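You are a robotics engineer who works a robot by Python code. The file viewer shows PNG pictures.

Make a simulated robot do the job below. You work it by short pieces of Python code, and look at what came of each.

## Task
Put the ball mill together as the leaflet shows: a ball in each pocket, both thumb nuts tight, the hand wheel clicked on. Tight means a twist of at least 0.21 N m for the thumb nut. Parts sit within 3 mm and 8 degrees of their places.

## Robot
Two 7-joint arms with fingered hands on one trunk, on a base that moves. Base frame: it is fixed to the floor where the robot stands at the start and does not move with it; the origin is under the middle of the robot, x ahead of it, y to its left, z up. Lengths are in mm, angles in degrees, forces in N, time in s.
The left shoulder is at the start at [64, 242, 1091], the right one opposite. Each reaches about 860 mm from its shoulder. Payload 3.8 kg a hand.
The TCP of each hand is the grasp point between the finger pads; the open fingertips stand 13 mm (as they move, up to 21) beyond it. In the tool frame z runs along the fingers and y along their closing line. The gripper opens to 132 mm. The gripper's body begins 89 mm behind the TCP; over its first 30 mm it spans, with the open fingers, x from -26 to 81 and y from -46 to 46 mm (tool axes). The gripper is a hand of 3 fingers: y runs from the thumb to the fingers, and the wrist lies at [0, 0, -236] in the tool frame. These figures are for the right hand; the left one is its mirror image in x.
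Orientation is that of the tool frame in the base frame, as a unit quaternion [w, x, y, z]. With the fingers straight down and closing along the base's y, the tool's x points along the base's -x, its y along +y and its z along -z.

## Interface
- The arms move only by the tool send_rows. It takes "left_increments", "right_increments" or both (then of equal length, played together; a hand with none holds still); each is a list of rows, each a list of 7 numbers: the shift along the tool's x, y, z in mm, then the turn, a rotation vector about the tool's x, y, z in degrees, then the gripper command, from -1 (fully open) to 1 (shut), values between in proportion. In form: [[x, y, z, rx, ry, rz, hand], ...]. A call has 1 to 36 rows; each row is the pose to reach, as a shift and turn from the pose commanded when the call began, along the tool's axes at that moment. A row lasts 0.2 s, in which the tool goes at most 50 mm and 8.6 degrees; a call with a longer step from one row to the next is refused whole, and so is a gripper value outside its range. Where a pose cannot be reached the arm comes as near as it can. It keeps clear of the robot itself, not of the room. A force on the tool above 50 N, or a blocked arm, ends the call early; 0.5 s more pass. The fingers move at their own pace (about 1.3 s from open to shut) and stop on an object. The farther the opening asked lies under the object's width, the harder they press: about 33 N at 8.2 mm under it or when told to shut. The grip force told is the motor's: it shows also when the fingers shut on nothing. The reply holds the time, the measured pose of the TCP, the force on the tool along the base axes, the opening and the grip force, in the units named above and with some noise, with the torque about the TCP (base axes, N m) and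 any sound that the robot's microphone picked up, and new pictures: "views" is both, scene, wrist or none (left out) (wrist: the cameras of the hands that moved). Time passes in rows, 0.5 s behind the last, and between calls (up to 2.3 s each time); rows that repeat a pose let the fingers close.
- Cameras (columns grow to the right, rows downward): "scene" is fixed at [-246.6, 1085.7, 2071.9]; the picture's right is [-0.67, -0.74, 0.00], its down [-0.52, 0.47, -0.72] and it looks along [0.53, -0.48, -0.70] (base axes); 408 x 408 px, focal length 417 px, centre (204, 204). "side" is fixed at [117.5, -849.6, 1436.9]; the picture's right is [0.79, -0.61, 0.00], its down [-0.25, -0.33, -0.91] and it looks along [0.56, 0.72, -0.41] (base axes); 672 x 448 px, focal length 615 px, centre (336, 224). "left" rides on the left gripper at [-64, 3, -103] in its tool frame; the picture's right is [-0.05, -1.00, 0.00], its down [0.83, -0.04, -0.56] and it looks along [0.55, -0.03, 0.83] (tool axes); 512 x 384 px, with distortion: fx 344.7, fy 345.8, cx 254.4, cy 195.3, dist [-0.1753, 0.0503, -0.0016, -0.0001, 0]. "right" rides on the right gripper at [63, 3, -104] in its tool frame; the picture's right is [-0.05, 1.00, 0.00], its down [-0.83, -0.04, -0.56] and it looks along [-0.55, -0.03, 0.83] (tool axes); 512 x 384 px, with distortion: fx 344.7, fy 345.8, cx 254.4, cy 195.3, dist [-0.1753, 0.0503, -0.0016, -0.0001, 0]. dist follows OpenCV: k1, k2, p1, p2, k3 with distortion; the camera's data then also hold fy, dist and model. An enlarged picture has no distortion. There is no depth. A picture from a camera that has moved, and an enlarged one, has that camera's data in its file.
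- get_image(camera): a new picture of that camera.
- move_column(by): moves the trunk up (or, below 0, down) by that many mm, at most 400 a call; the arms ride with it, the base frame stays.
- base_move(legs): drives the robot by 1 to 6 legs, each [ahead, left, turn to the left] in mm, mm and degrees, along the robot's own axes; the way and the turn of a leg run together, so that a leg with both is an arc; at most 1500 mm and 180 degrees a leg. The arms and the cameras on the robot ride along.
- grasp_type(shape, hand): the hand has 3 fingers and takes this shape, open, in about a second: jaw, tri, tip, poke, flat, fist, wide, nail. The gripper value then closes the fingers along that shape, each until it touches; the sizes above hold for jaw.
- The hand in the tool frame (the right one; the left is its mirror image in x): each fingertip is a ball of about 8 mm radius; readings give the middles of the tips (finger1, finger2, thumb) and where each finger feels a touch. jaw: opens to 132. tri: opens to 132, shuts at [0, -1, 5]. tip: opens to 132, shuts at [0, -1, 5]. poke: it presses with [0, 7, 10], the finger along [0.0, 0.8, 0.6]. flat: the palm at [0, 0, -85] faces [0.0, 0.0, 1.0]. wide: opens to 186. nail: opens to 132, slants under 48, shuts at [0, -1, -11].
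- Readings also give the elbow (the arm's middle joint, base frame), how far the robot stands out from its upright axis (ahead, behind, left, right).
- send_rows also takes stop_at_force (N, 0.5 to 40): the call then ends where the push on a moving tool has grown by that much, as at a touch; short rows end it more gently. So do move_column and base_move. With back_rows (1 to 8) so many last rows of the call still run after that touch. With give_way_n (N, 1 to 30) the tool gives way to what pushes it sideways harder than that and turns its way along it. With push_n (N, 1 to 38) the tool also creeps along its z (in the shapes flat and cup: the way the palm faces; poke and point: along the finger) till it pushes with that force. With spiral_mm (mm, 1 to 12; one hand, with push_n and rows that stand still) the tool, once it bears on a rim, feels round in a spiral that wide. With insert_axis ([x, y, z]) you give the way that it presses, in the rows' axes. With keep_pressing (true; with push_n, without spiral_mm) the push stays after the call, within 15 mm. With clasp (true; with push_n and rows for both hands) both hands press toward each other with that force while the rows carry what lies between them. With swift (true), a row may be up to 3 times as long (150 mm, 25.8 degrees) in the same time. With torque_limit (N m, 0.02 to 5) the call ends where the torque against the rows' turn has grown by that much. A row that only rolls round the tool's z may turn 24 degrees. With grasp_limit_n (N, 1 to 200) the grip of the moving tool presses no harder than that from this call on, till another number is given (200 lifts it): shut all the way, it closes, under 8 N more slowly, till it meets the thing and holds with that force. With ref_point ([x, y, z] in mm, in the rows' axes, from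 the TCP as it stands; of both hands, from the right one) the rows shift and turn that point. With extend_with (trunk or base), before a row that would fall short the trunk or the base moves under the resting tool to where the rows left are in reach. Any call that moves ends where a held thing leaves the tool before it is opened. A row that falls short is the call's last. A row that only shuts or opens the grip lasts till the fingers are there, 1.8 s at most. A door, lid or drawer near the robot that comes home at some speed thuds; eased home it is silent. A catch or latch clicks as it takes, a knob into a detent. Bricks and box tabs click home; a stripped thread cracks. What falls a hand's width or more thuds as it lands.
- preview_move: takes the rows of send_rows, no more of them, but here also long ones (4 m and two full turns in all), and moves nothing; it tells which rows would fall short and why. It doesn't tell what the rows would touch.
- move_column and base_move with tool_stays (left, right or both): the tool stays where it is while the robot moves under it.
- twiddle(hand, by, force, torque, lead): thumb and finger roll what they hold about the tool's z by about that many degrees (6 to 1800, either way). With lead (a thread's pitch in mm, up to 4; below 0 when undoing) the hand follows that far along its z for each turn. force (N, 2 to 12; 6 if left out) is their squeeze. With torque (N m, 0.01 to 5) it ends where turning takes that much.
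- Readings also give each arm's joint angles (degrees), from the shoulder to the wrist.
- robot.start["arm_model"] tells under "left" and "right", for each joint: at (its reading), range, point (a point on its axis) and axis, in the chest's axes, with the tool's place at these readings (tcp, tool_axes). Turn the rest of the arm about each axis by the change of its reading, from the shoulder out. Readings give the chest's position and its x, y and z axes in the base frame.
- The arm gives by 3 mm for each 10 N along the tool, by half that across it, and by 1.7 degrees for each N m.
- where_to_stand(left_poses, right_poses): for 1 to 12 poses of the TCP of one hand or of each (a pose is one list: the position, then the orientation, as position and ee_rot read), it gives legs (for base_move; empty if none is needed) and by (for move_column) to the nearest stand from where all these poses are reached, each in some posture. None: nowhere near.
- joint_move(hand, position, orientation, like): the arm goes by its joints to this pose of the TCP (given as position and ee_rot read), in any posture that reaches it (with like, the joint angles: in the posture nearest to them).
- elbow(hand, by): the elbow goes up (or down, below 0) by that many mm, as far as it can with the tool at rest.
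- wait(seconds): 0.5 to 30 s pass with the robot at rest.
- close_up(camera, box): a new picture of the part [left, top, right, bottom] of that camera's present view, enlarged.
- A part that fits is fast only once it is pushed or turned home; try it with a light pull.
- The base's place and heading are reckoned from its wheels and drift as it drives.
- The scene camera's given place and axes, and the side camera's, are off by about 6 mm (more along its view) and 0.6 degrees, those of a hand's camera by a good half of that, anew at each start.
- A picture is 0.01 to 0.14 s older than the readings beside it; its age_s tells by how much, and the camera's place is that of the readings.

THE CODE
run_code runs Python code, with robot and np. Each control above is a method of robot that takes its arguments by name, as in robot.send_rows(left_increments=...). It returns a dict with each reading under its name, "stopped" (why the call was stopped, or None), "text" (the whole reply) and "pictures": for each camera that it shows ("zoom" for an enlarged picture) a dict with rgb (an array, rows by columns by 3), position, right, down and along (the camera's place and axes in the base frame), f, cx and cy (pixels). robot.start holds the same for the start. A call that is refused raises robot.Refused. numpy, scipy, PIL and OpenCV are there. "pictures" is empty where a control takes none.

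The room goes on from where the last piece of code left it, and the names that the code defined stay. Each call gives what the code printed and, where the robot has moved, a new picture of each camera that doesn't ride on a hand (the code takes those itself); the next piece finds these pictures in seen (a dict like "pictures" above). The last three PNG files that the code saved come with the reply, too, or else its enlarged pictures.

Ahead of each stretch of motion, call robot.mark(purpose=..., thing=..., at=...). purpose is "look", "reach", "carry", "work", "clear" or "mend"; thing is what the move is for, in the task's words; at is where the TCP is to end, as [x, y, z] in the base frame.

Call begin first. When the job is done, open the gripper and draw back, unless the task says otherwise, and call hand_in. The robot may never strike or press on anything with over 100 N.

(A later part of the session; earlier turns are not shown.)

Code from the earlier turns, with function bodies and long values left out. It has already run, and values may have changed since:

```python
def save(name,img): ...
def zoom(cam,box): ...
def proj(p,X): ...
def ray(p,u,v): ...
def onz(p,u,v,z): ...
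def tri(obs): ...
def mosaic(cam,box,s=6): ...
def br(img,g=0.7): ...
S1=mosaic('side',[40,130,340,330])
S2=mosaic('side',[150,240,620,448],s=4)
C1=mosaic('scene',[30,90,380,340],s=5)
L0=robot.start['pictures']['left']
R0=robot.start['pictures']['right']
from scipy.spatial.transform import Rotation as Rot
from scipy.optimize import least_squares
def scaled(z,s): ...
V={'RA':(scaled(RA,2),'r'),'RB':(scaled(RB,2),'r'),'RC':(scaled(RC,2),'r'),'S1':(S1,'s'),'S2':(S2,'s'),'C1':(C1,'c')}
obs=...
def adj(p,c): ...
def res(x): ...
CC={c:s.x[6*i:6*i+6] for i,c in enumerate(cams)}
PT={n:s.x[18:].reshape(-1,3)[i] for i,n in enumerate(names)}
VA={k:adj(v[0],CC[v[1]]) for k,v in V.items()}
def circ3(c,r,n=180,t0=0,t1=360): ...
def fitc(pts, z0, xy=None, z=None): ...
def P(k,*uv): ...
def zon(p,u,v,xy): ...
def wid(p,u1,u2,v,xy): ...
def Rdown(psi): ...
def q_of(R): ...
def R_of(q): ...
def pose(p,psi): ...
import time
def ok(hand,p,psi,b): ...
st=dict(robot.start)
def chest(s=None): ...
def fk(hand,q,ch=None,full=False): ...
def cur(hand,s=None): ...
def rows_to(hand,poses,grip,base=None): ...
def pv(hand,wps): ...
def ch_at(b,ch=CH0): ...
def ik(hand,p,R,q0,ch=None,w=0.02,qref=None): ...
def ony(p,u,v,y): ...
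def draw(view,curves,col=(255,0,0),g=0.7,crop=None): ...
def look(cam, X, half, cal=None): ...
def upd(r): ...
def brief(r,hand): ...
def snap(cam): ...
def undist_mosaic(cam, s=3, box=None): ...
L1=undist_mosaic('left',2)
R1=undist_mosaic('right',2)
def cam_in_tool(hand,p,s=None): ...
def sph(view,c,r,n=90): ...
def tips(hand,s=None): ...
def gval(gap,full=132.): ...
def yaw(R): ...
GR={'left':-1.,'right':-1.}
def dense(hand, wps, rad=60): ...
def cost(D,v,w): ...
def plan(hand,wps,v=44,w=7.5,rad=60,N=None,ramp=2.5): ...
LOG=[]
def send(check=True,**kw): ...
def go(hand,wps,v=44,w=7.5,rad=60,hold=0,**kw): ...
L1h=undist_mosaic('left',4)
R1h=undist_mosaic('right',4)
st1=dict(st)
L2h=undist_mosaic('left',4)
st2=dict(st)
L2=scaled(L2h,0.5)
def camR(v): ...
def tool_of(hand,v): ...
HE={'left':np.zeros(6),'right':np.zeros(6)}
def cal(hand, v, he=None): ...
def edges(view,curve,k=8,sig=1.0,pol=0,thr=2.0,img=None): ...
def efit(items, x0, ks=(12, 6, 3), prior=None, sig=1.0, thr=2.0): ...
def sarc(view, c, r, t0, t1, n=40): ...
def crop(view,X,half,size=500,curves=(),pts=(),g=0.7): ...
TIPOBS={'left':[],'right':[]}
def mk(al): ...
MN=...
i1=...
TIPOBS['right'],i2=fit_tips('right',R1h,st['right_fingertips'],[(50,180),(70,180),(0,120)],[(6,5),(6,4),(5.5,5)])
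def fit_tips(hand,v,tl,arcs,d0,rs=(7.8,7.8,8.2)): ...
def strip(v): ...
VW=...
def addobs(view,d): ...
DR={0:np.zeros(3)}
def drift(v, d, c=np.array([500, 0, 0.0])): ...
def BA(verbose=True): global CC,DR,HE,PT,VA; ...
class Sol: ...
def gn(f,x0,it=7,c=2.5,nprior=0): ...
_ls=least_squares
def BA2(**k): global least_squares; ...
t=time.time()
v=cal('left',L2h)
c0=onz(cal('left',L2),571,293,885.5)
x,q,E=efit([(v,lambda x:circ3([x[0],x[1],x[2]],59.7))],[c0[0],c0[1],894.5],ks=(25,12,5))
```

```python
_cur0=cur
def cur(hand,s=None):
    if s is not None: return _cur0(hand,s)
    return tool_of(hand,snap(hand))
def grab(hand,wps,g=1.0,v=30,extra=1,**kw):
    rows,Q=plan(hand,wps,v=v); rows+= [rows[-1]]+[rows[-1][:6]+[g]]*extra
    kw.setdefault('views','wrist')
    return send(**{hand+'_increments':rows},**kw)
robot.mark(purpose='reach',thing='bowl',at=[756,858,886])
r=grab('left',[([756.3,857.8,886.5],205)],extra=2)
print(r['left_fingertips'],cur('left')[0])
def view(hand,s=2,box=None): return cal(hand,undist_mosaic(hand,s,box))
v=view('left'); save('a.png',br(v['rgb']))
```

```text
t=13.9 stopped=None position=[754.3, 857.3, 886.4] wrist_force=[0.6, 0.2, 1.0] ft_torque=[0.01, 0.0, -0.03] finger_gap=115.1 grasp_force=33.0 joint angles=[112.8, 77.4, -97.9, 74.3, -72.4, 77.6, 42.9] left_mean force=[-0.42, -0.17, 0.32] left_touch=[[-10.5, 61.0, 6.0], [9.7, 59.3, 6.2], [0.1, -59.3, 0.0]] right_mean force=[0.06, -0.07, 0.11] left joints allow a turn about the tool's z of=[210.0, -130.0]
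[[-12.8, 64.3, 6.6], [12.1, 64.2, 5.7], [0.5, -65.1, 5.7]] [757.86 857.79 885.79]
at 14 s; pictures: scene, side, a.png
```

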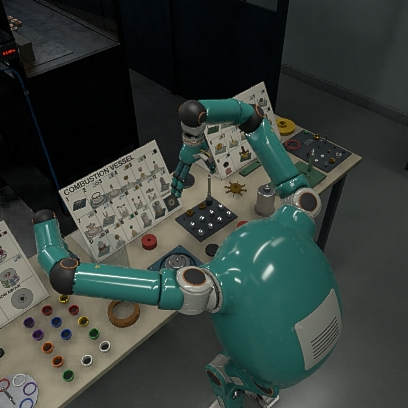

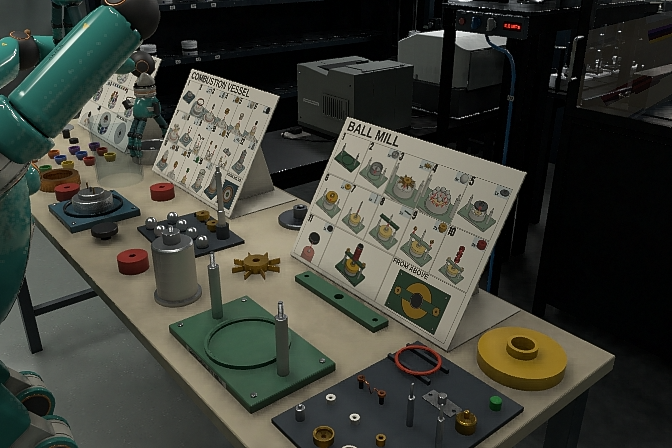

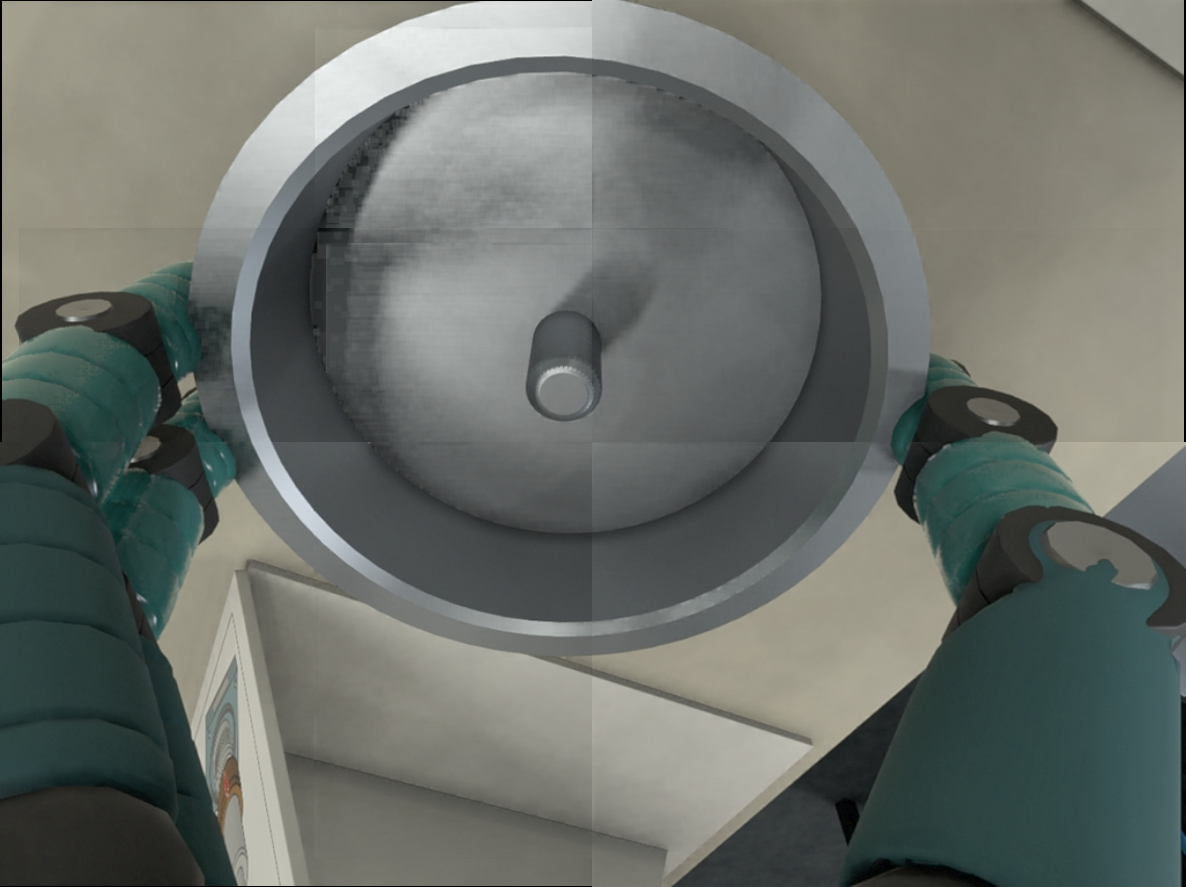

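```python
def circN(c,n,r,t0=0,t1=360,N=180):
    n=np.array([n[0],n[1],57.3]); n=n/np.linalg.norm(n); a=np.array([1,0,0.])-n*n[0]; a/=np.linalg.norm(a); b=np.cross(n,a); t=np.radians(np.linspace(t0,t1,N))
    return np.array(c)+r*(np.outer(np.cos(t),a)+np.outer(np.sin(t),b))
def held(hand,c,n=(0,0)):
    P_,R_=cur(hand); return R_.T@(np.array(c)-P_),R_.T@np.array([n[0],n[1],57.3])
x,q,E=efit([(v,lambda x:circN(x[:3],x[3:5],59.7))],[757,857.8,894.5,0,0],ks=(15,8,4)); print(x,q,held('left',x[:3],x[3:5]))
def go2(wl,wr,v=44,w=7.5,radl=60,radr=60,**kw):
    a,_=plan('left',wl,v,w,radl); b,_=plan('right',wr,v,w,radr); n=max(len(a),len(b))
    a,_=plan('left',wl,v,w,radl,N=n); b,_=plan('right',wr,v,w,radr,N=n)
    kw.setdefault('views','wrist')
    return send(left_increments=a,right_increments=b,**kw)
robot.mark(purpose='carry',thing='bowl',at=[507,-110,1080])
r=go2([([752,860,1085],205),([640,800,1105],200),([500,385,1090],190)],[([600,150,1070],190)],v=40,radl=[50,100])
print(r['left_fingertips'],r['left_elbow'],r['right_elbow'],r['chest position'],r['robot x, y, heading'])
v=view('left'); P_,R_=cur('left')
x,q,E=efit([(v,lambda x:circN(x[:3],x[3:5],59.7))],[P_[0],P_[1],P_[2]+8.5,0,0],ks=(15,8,4)); print(x,q,held('left',x[:3],x[3:5]))
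```

```text
[757.65 857.41 893.2    0.09   0.04] (0.17, 0.87, 165) (array([ 0.25,  0.36, -7.42]), array([ -0.01,  -0.04, -57.3 ]))
t=19.3 stopped=None position=[497.8, 385.3, 1089.1] wrist_force=[0.5, 0.3, -16.9] ft_torque=[0.02, -0.02, -0.03] finger_gap=113.5 grasp_force=33.0 joint angles=[153.2, 38.2, -84.1, 102.7, -49.3, 83.7, 104.1] left_touch=[[-9.7, 59.0, 5.8], [10.4, 59.2, 6.0], [-0.2, -58.8, -1.0]] left joints allow a turn about the tool's z of=[290.0, -80.0] right joints allow a turn about the tool's z of=[310.0, -30.0]
t=19.3 stopped=None position=[599.5, 148.5, 1069.1] wrist_force=[0.7, 0.9, -0.5] ft_torque=[0.02, -0.01, -0.04] finger_gap=131.7 grasp_force=0.1 joint angles=[115.2, 91.8, -61.1, 111.4, 114.4, -106.7, -138.4] left_touch=[[-9.7, 59.0, 5.8], [10.4, 59.2, 6.0], [-0.2, -58.8, -1.0]] left joints allow a turn about the tool's z of=[290.0, -80.0] right joints allow a turn about the tool's z of=[310.0, -30.0]
[[-12.8, 64.3, 6.6], [12.1, 64.2, 5.7], [0.0, -63.9, 4.9]] [495.2, 684.6, 1339.7] [403.0, -54.2, 1208.9] [211.2, 451.4, 1103.4] [181.5, 452.2, 0.4]
[ 497.14  385.18 1096.02   -0.25   -0.92] (0.21, 0.86, 162) (array([ 0.65,  0.65, -5.72]), array([  1.03,   0.23, -57.3 ]))
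at 19 s; pictures: scene, side, 263_zoom.png, 264_zoom.png, 265_zoom.png
```

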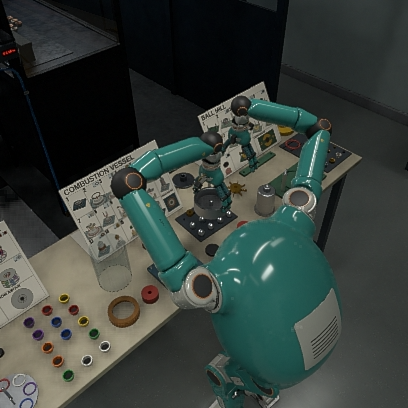

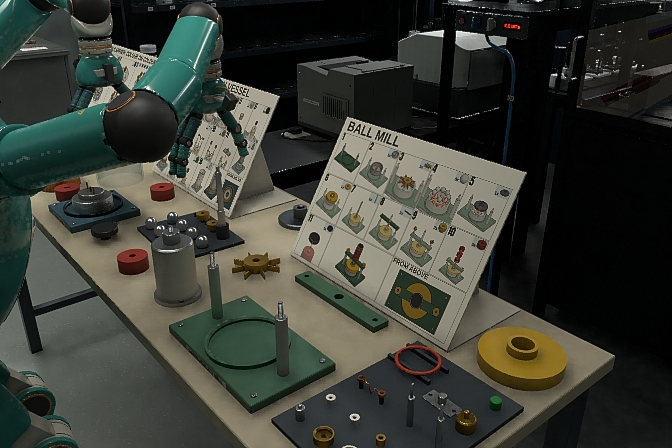

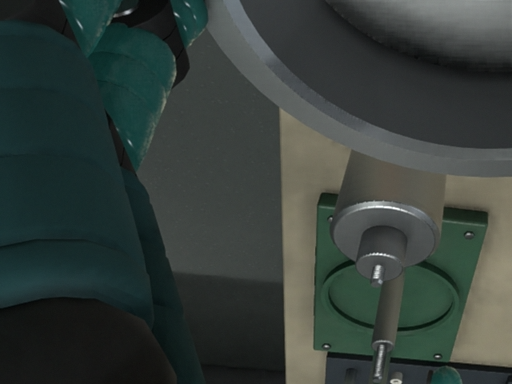

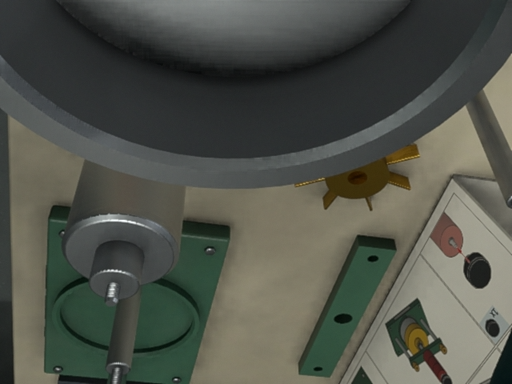

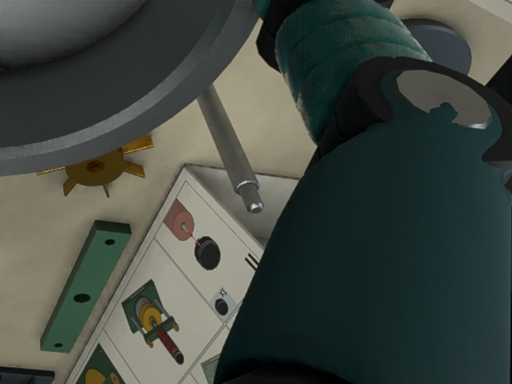

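```python
R2h=undist_mosaic('right',3)
robot.mark(purpose='carry',thing='bowl',at=[507,-107,1088])
r=upd(robot.base_move(legs=[[3,-492,-0.4]])); brief(r,'left'); print(r['robot x, y, heading'],r['chest position'])
v=view('left'); P_,R_=cur('left'); print(P_,cur('right')[0])
x,q,E=efit([(v,lambda x:circN(x[:3],x[3:5],59.7))],[P_[0],P_[1],P_[2]+6,0,0],ks=(15,8,4)); print(x,q,held('left',x[:3],x[3:5]))
R3h=undist_mosaic('right',3); v=scaled(cal('right',R3h),2/3)
save('a.png',draw(v,[np.array([p]) for p in PT.values()]))
v=scaled(drift(cal('right',R2h),DR[1]),2/3)
save('b.png',draw(v,[np.array([p]) for p in PT.values()]))
```

```text
t=24.2 stopped=None position=[501.3, -96.0, 1088.8] wrist_force=[0.1, -0.2, -17.4] ft_torque=[0.04, -0.04, 0.01] finger_gap=113.5 grasp_force=32.7 joint angles=[153.2, 38.2, -84.1, 102.7, -49.3, 83.7, 104.1] left_touch=[[-9.0, 58.6, 5.5], [10.5, 58.3, 5.4], [0.2, -59.1, -1.5]]
[177.2, -30.8, 0.5] [212.1, -32.2, 1102.6]
[ 501.93  -96.09 1090.6 ] [ 602.13 -331.89 1072.13]
[ 501.37  -96.83 1096.31   -0.24   -0.89] (0.2, 0.85, 163) (array([ 0.65,  0.68, -5.71]), array([  1.1 ,   0.27, -57.3 ]))
at 24 s; pictures: scene, side, a.png, b.png
```

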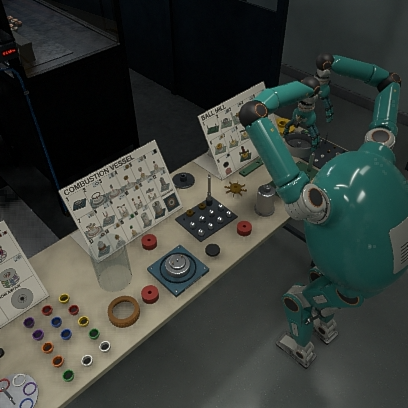

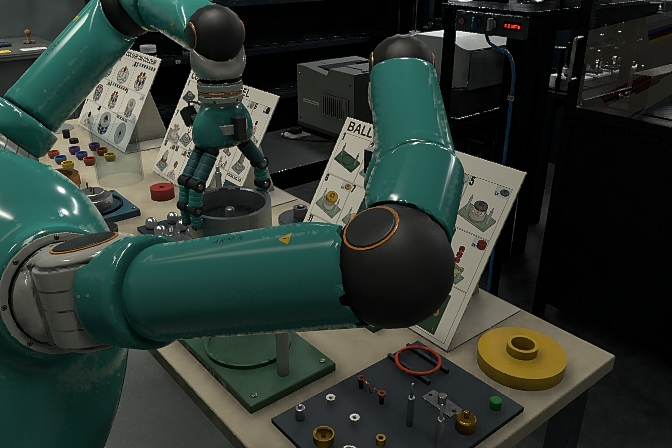

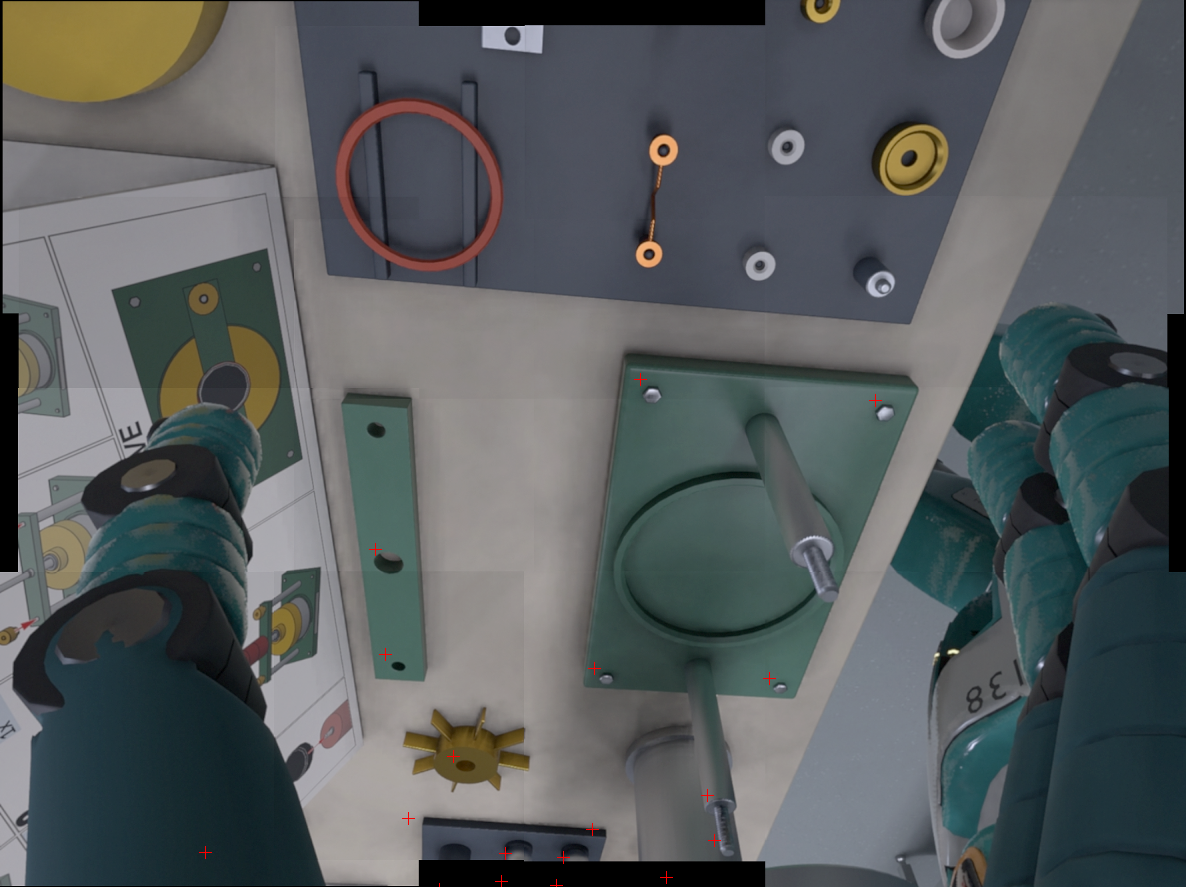

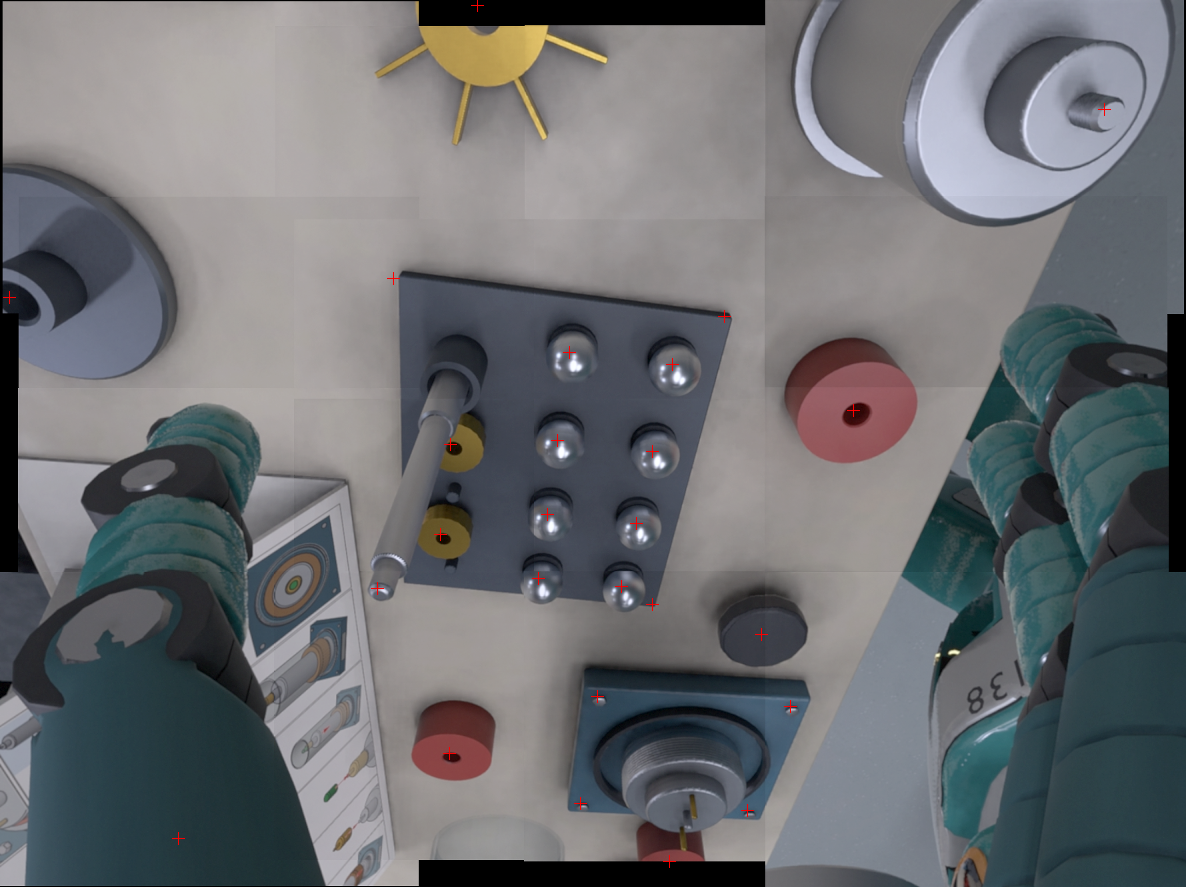

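```python
R2=scaled(R2h,2/3); R3=scaled(R3h,2/3)
VW['R2']=(R2,'right',1,'r2',.8); VW['R3']=(R3,'right',2,'r3',.8)
addobs('R3',dict(boltD=(653,395),boltC=(885,412),boltB=(607,679),boltA=(780,688),barR=(376,430),barM=(388,563),barL=(398,666),spider=(465,765),postR=(829,595),postRsh=(811,551),postL=(728,851),postLsh=(720,805),wh1=(760,265),wh2=(787,147),pin=(883,286),cu1=(649,254),cu2=(664,150)))
addobs('S2',dict(wh1=(723,630),wh2=(819,710),pin=(600,657),cu1=(845,550),cu2=(927,612),barR=(901,319),postR=(522,248)))
addobs('S1',dict(postR=(1442,1032),postRsh=(1447,1123)))
addobs('R2',dict(vessel=(1110,116),w1=(856,414),b0=(573,356),b1=(560,444),b2=(550,518),b3=(541,583),b4=(675,370),b5=(655,454),b6=(639,527),b7=(623,591),nut1=(453,448),nut2=(443,538),shaft=(381,592),w2=(452,757),fb2=(599,700),fb1=(792,709),fb3=(583,805),fb4=(749,813),wheel=(763,637)))
for n in('trayA','trayB','trayC'): PT.pop(n,None)
SOL=BA2()
def undrift(X,d,c=np.array([500,0,0.])):
    R=Rot.from_euler('z',d[2],degrees=True).as_matrix(); return R.T@(np.array(X)-c-[d[0],d[1],0])+c
def O(n,hand='left'): return undrift(PT[n],DR[2])-SOL['o'+hand]
for n in('boltA','boltB','boltC','boltD','postL','postR','postLsh','postRsh','spider','w1','b0','lid','barM'): print(n,O(n))
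print('centre',np.mean([O('bolt'+k) for k in 'ABCD'],0),(O('postL')+O('postR'))/2)
v=cal('right',R3h); c=np.mean([O('bolt'+k,'right') for k in 'ABCD'],0)
x,q,E=efit([(v,lambda x:circ3([x[0],x[1],x[2]],x[3],60,20,160),1),(v,lambda x:circ3([x[0],x[1],x[2]-x[5]],x[3],60,50,130),-1),(v,lambda x:circ3([x[0],x[1],x[2]],x[4],60,-100,-30)),(v,lambda x:circ3([x[0],x[1],x[2]-x[5]],x[4],60,-100,-50))],[c[0],c[1],c[2]+3,60.5,65,5],ks=(5,3,2),prior=[3,3,.5,1,1,1]); print(x,q)
save('a.png',np.hstack([crop(v,c,80,700,[circ3(x[:3],x[3]),circ3(x[:3],x[4])],np.vstack([e[0][e[2]] for e in E])),crop(v,c,80,700)]))
```

```text
side [ 6.37  7.91 -0.77 -0.27 -0.1   0.09] +- [2.36 2.33 1.6  0.04 0.06 0.11]
scene [ 1.02  2.47  3.11  0.5  -0.12 -0.2 ] +- [3.08 2.69 2.94 0.08 0.11 0.11]
left [ 3.15 -4.41 -2.82  0.06  0.05  0.25] +- [0.46 0.57 0.59 0.14 0.11 0.12]
right [ 3.7  -5.3   1.93 -0.13 -0.02  0.2 ] +- [0.42 0.45 0.55 0.06 0.06 0.1 ]
oleft [-1.04 -0.47 -0.03] +- [1.24 1.2  1.18]
oright [ 0.42 -0.26 -0.16] +- [1.17 1.18 1.16]
1 [ 2.79 -0.61 -0.19] +- [1.14 0.97 0.09]
2 [ 7.2  -4.48 -0.48] +- [1.22 1.24 0.12]
rms 0.56 tips [-0.74 -1.25  1.66  0.27  0.2   1.   -1.14 -1.68  1.33  0.91  0.23  0.39]
C1 [('ring', np.float64(2.1))]
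R1 [('ring', np.float64(2.5)), ('b0', np.float64(2.1)), ('b6', np.float64(1.8))]
boltA [435.35 -17.96 869.92]
boltB [555.48 -13.61 869.97]
boltC [ 443.43 -238.07  869.85]
boltD [ 563.55 -233.63  869.93]
postL [495.84 -30.71 987.65]
postR [ 503.07 -220.39  987.48]
postLsh [496.15 -30.73 963.24]
postRsh [ 503.25 -220.54  962.98]
spider [647.45 100.25 870.11]
w1 [455.71 245.36 879.59]
b0 [598.17 234.79 872.77]
lid [ 814.9  -401.2   888.55]
barM [700.23 -96.39 864.01]
centre [ 499.45 -125.82  869.92] [ 499.45 -125.55  987.57]
[ 499.15 -128.76  873.     59.61   61.73    6.58] (0.25, 0.94, 174)
at 24 s; pictures: a.png
```

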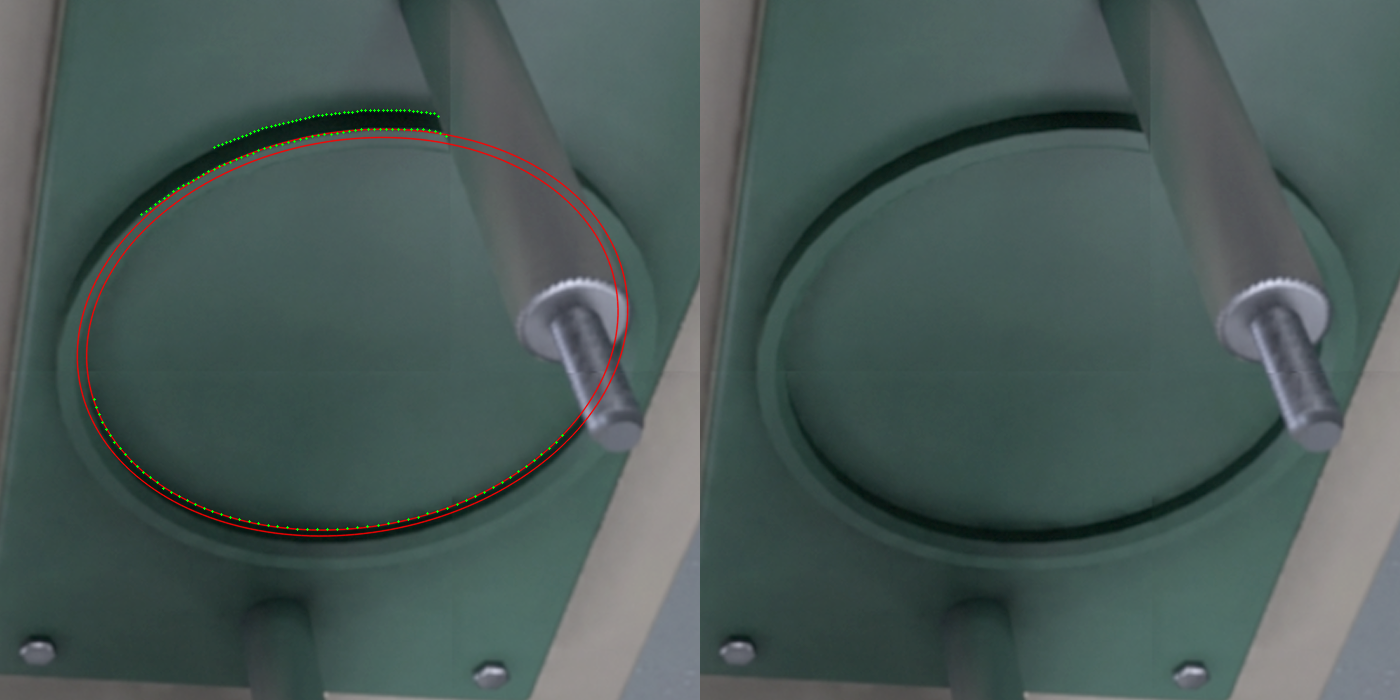

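```python
MC=np.array([499.45,-125.7])
def tcp_for(xy,z,off,psi): 
    R=Rdown(psi); return np.r_[xy[:2],z]-R@np.array(off)
tg=tcp_for(MC,882,[-0.15,0.5,36.3],190)
robot.mark(purpose='carry',thing='bowl',at=tg.tolist())
r=go('left',[([tg[0],tg[1],1040],190),(tg,190)],v=32,rad=40,hold=1)
v=view('left'); P_,R_=cur('left'); print(P_,tg)
x,q,E=efit([(v,lambda x:circN(x[:3],x[3:5],59.7))],[P_[0],P_[1],P_[2]+6,0,0],ks=(15,8,4)); print(x,q,held('left',x[:3],x[3:5]))
def toW(X,hand='left'):
    d=DR[2]; c=np.array([500,0,0.]); R=Rot.from_euler('z',d[2],degrees=True).as_matrix(); return R@(np.array(X)+SOL['o'+hand]-c)+c+[d[0],d[1],0]
def fixedview(cam,X,half):
    # enlarged fixed-camera picture, in the left hand's frame
    z=look(cam,toW(X),half,CC[cam[0] if cam=='side' else 'c']); d=DR[2]; R=Rot.from_euler('z',d[2],degrees=True).as_matrix()
    z['position']=undrift(z['position'],d)-SOL['oleft']
    for k in('right','down','along'): z[k]=R.T@z[k]
    return z
def handview(hand,X,half):
    z=cal(hand,look(hand,X,half))
    if hand=='right': z['position']=z['position']+SOL['oright']-SOL['oleft']
    return z
c=np.r_[MC,880]
vs=fixedview('side',c,60); vr=handview('right',c,75)
n=np.array([x[3],x[4],57.3])/57.3; bc=x[:3]-42*n
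cv=[circN(bc,x[3:5],59.7),circ3([*MC,874],66.5)]
save('a.png',np.hstack([draw(scaled(vs,1.5),cv)[:576],draw(scaled(vr,1.5),cv)]))
```

```text
t=27.0 stopped=None position=[496.9, -125.7, 917.2] wrist_force=[0.0, 0.0, -16.4] ft_torque=[0.01, 0.05, 0.0] finger_gap=113.5 grasp_force=32.9 joint angles=[142.3, 26.2, -95.6, 109.6, -66.6, 64.8, 114.2] left_touch=[[-10.1, 59.0, 5.9], [9.2, 59.2, 5.9], [0.1, -59.7, -0.7]] left joints allow a turn about the tool's z of=[290.0, -80.0]
[ 498.64 -124.44  916.96] [ 499.97 -125.76  918.3 ]
[ 498.13 -125.19  922.46   -0.2    -0.77] (0.21, 0.89, 160) (array([ 0.64,  0.62, -5.5 ]), array([  0.68,   0.18, -57.3 ]))
at 27 s; pictures: scene, side, a.png
```

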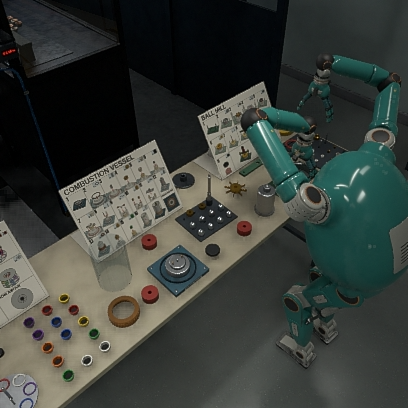

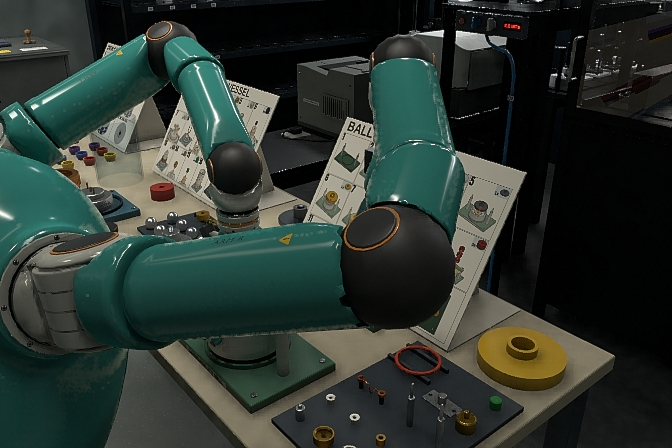

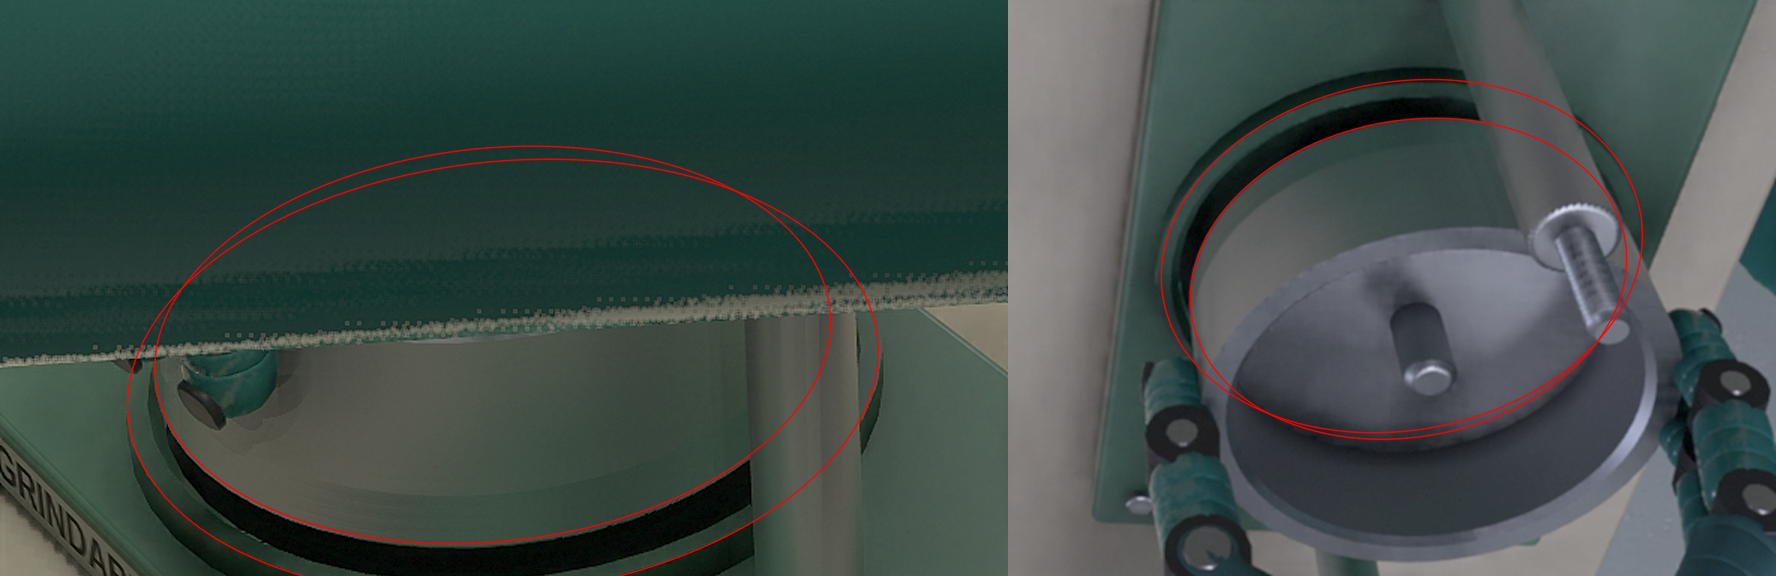

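```python
def lin(hand,steps,g=None,**kw):
    # steps: shifts in base axes from the present pose, with no turn
    P_,R_=cur(hand); rows=[]
    for s_ in steps:
        gg=(GR[hand] if g is None else g) if len(s_)==3 else s_[3]
        rows.append([float(a) for a in R_.T@np.array(s_[:3],float)]+[0,0,0,float(gg)])
    kw.setdefault('views','wrist')
    return send(**{hand+'_increments':rows},**kw)
robot.mark(purpose='carry',thing='bowl',at=[499.8,-125.5,903])
r=lin('left',[(1.1,-1.0,-2),(1.1,-1.0,-5),(1.1,-1,-8),(1.1,-1,-10.5),(1.1,-1,-13),(1.1,-1,-15),(1.1,-1,-17),(1.1,-1,-19)],stop_at_force=12)
v=view('left'); P_,R_=cur('left'); print(P_)
x,q,E=efit([(v,lambda x:circN(x[:3],x[3:5],59.7))],[P_[0],P_[1],P_[2]+6,0,0],ks=(15,8,4)); print(x,q,held('left',x[:3],x[3:5]))
vs=fixedview('side',c-[0,0,15],60); vr=handview('right',c,75)
n=np.array([x[3],x[4],57.3])/57.3; bc=x[:3]-42*n
save('a.png',np.hstack([draw(scaled(vs,1.5),[])[:576],draw(scaled(vr,1.5),[])]))
```

```text
t=29.4 stopped=stopped in row 8 (left hand): the force on the tool changed by as much as was asked; the commanded pose now lies on the row's line, as far along as the tool got position=[499.3, -125.0, 903.3] wrist_force=[2.1, 0.4, -14.6] ft_torque=[-0.03, 0.07, -0.02] finger_gap=113.5 grasp_force=32.6 joint angles=[140.9, 25.6, -96.5, 109.4, -67.9, 63.7, 114.3] left_touch=[[-11.2, 58.6, 5.8], [10.0, 59.0, 6.3], [-0.3, -58.5, -1.4]] left joints allow a turn about the tool's z of=[290.0, -80.0] stopped in row 8 (left hand)=the force on the tool changed by as much as was asked; the commanded pose now lies on the row's line, as far along as the tool got
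[ 501.69 -126.17  904.51]
[ 501.29 -126.72  910.07    0.14    0.11] (0.21, 0.9, 164) (array([ 0.49,  0.52, -5.55]), array([  0.03,   0.17, -57.3 ]))
at 29 s; pictures: scene, side, a.png
```

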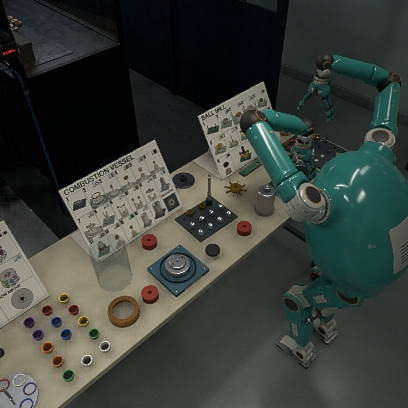

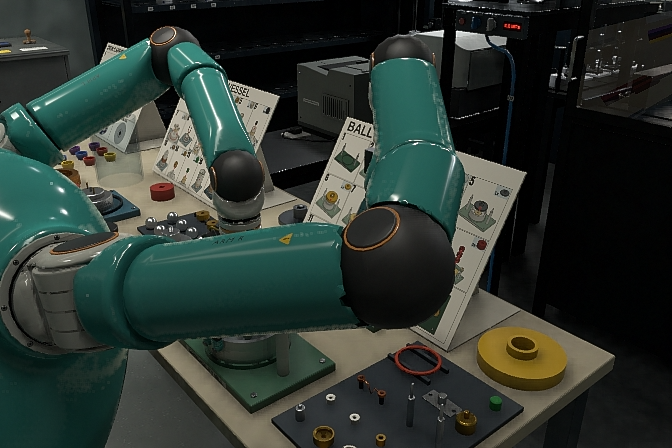

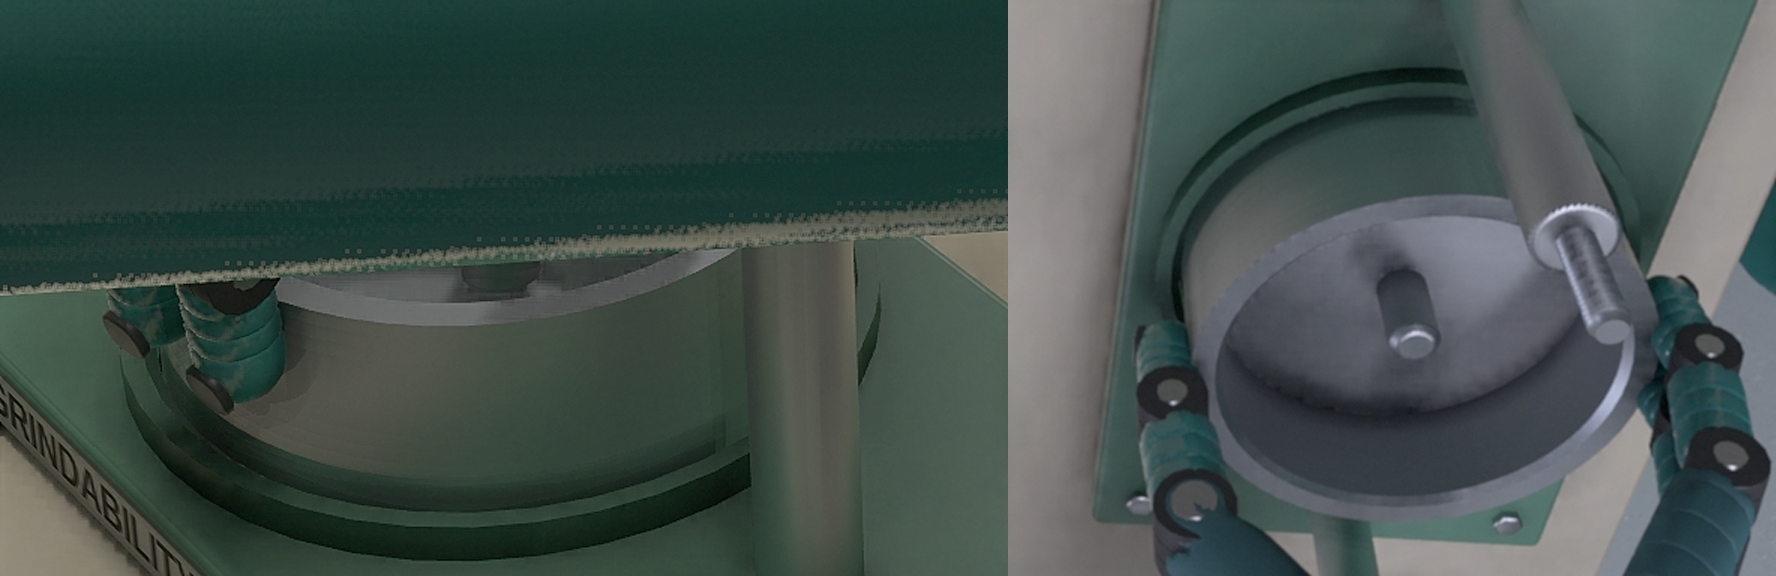

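```python
x,q,E=efit([(vr,lambda x:circ3(x[:3],59.7,60,40,140)),(vr,lambda x:circ3(x[:3],59.7,60,-100,-20))],[500,-126,910],ks=(8,4,2)); print(x,q)
x2,q,E2=efit([(vr,lambda x:circ3([x[0],x[1],874],x[2],60,-100,0)),(vr,lambda x:circ3([x[0],x[1],874],x[2],20,-170,-150))],[499.5,-125.7,66.5],ks=(4,2),prior=[1,1,1]); print(x2,q)
print(onz(vr,(1412-1008)/1.5,341/1.5,901.3))
save('a.png',crop(vr,c,80,700,[circ3(x[:3],59.7),circ3([x2[0],x2[1],874],x2[2])],np.vstack([e[0][e[2]] for e in E+E2])))
print([ (a[1][0].round(1)) for a in LOG])
```

```text
[ 500.59 -127.49  912.92] (0.12, 0.98, 116)
[ 499.79 -123.98   67.16] (0.14, 0.97, 74)
[ 501.13 -126.8   901.3 ]
[array([ -63.9,    0.5, -104.6]), array([ -62.1,    0. , -103.1]), array([ -64.3,    3.5, -104.6]), array([  62.6,    2.9, -105.5]), array([ -64.3,    1.4, -103.3]), array([ -61.6,    1. , -104.9])]
at 29 s; pictures: a.png
```

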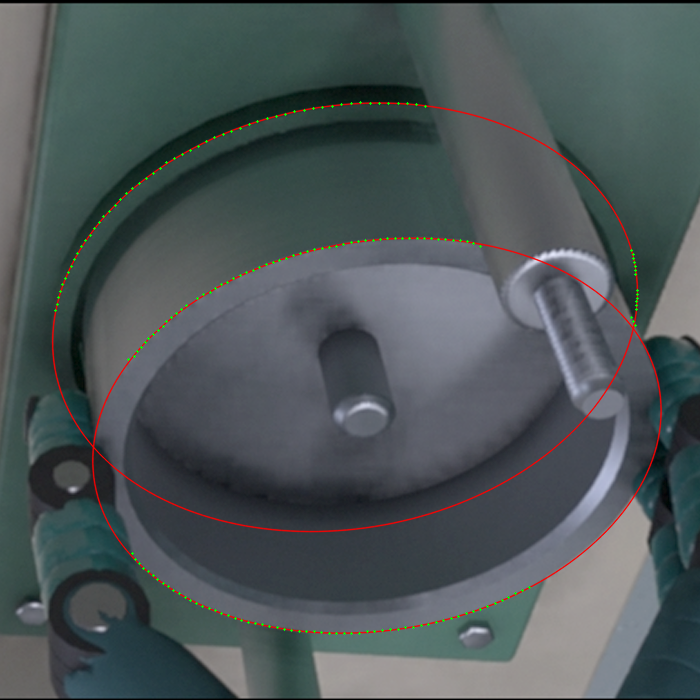

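```python
def release_go(hand,g,wps,v=44,rad=60,**kw):
    GR[hand]=g
    rows,Q=plan(hand,wps,v=v,rad=rad); rows=[[0,0,0,0,0,0,g]]+rows
    kw.setdefault('views','wrist')
    return send(**{hand+'_increments':rows},**kw)
P_,R_=cur('left'); sp=O('spider'); print(sp)
robot.mark(purpose='clear',thing='bowl',at=[sp[0],sp[1],955])
r=release_go('left',-1,[([P_[0],P_[1],1030],190),([sp[0],sp[1],1030],191),([sp[0],sp[1],955],191)],rad=[45,60])
robot.mark(purpose='reach',thing='spider',at=[sp[0],sp[1],868])
r=upd(robot.grasp_type(shape='tip',hand='left')); brief(r,'left'); print(r['left_fingertips'])
L4h=undist_mosaic('left',3); v=scaled(cal('left',L4h),2/3)
save('a.png',draw(v,[np.array([O(n)]) for n in PT]+[sph(v,cur('left')[0]+cur('left')[1]@np.array(t),8) for t in r['left_fingertips']]))
```

```text
[647.45 100.25 870.11]
t=34.1 stopped=None position=[641.9, 100.0, 954.9] wrist_force=[-0.3, 1.1, 0.3] ft_torque=[-0.04, 0.0, 0.03] finger_gap=131.6 grasp_force=0.0 joint angles=[131.2, 64.0, -95.6, 109.6, -70.1, 78.6, 79.4] left joints allow a turn about the tool's z of=[250.0, -110.0]
t=35.0 stopped=None position=[641.9, 99.9, 955.0] wrist_force=[1.2, 0.1, 0.2] ft_torque=[0.0, 0.01, -0.01] finger_gap=131.6 grasp_force=0.1 joint angles=[131.2, 64.0, -95.6, 109.6, -70.1, 78.6, 79.4]
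[[-11.5, 72.9, 5.6], [12.2, 73.0, 6.3], [0.7, -75.3, 4.0]]
at 35 s; pictures: scene, side, a.png
```

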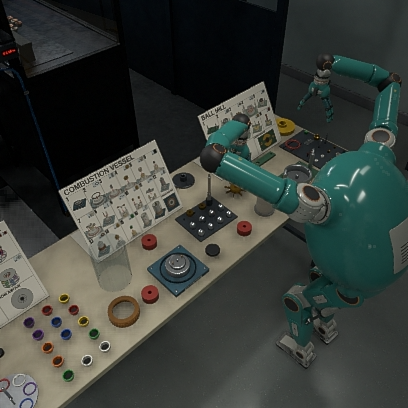

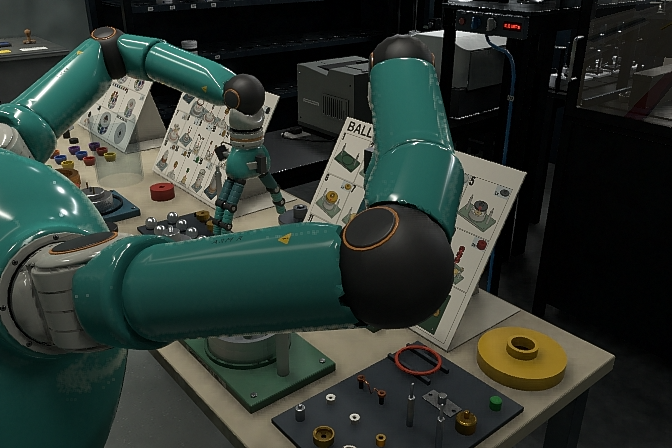

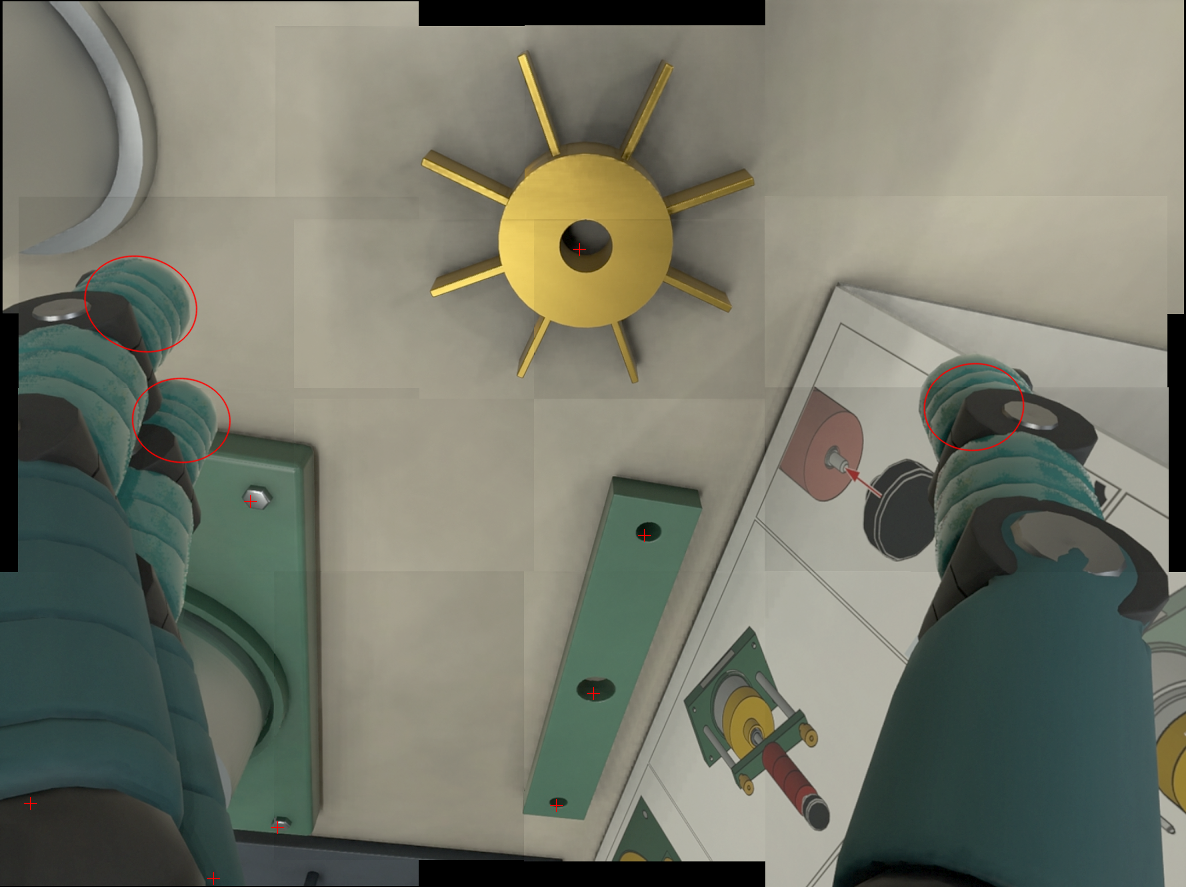

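```python
v=cal('left',L4h); c0=onz(scaled(v,2/3),586,246,870.1)
x,q,E=efit([(v,lambda x:circ3([x[0],x[1],870.1],x[2],90,-170,10)),(v,lambda x:circ3([x[0],x[1],870.1],x[3]))],[c0[0],c0[1],24.5,7.4],ks=(8,4,2)); print(x,q,cur('left')[0])
SPD=np.r_[x[:2],870.1]
v2=scaled(v,2/3)
for z in (862,864,866):
    t=np.array([onz(v2,*uv,z)[:2] for uv in[(522,54),(671,65),(754,183),(729,310),(635,382),(520,377),(434,293),(423,162)]])
    print(z,t.mean(0)-SPD[:2],np.linalg.norm(t-t.mean(0),axis=1).mean().round(2),(np.degrees(np.arctan2(*(t-t.mean(0)).T[::-1]))%45).round(1))
robot.mark(purpose='reach',thing='spider',at=[SPD[0],SPD[1],897])
r=go('left',[([SPD[0],SPD[1],897],191,gval(62))],hold=2)
print(r['left_fingertips'],cur('left')[0])
L5h=undist_mosaic('left',3); v=scaled(cal('left',L5h),2/3)
save('a.png',draw(v,[circ3(SPD,24.5)]+[sph(v,cur('left')[0]+cur('left')[1]@np.array(t),8) for t in r['left_fingertips']]))
```

```text
[648.89 101.46  24.31   7.46] (0.09, 1.0, 270) [645.04 100.39 955.59]
862 [ 0.22 -0.52] 49.26 [32.6 32.7 32.3 32.5 32.6 32.8 32.7 33. ]
864 [0.07 0.07] 48.77 [32.6 32.7 32.3 32.5 32.6 32.8 32.7 33. ]
866 [-0.08  0.65] 48.27 [32.6 32.7 32.3 32.5 32.6 32.8 32.7 33. ]
t=36.7 stopped=None position=[646.1, 100.9, 898.6] wrist_force=[0.2, 0.0, 0.1] ft_torque=[-0.01, 0.01, 0.02] finger_gap=68.1 grasp_force=0.0 joint angles=[126.1, 62.0, -99.0, 110.0, -75.5, 72.3, 80.7] left_mean force=[-0.05, -0.06, 0.02] right_mean force=[-0.11, -0.32, -0.48] left joints allow a turn about the tool's z of=[250.0, -90.0]
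[[-11.6, 39.9, 4.7], [11.9, 40.5, 5.4], [0.2, -44.9, 4.7]] [646.71 101.8  899.66]
at 37 s; pictures: scene, side, a.png
```

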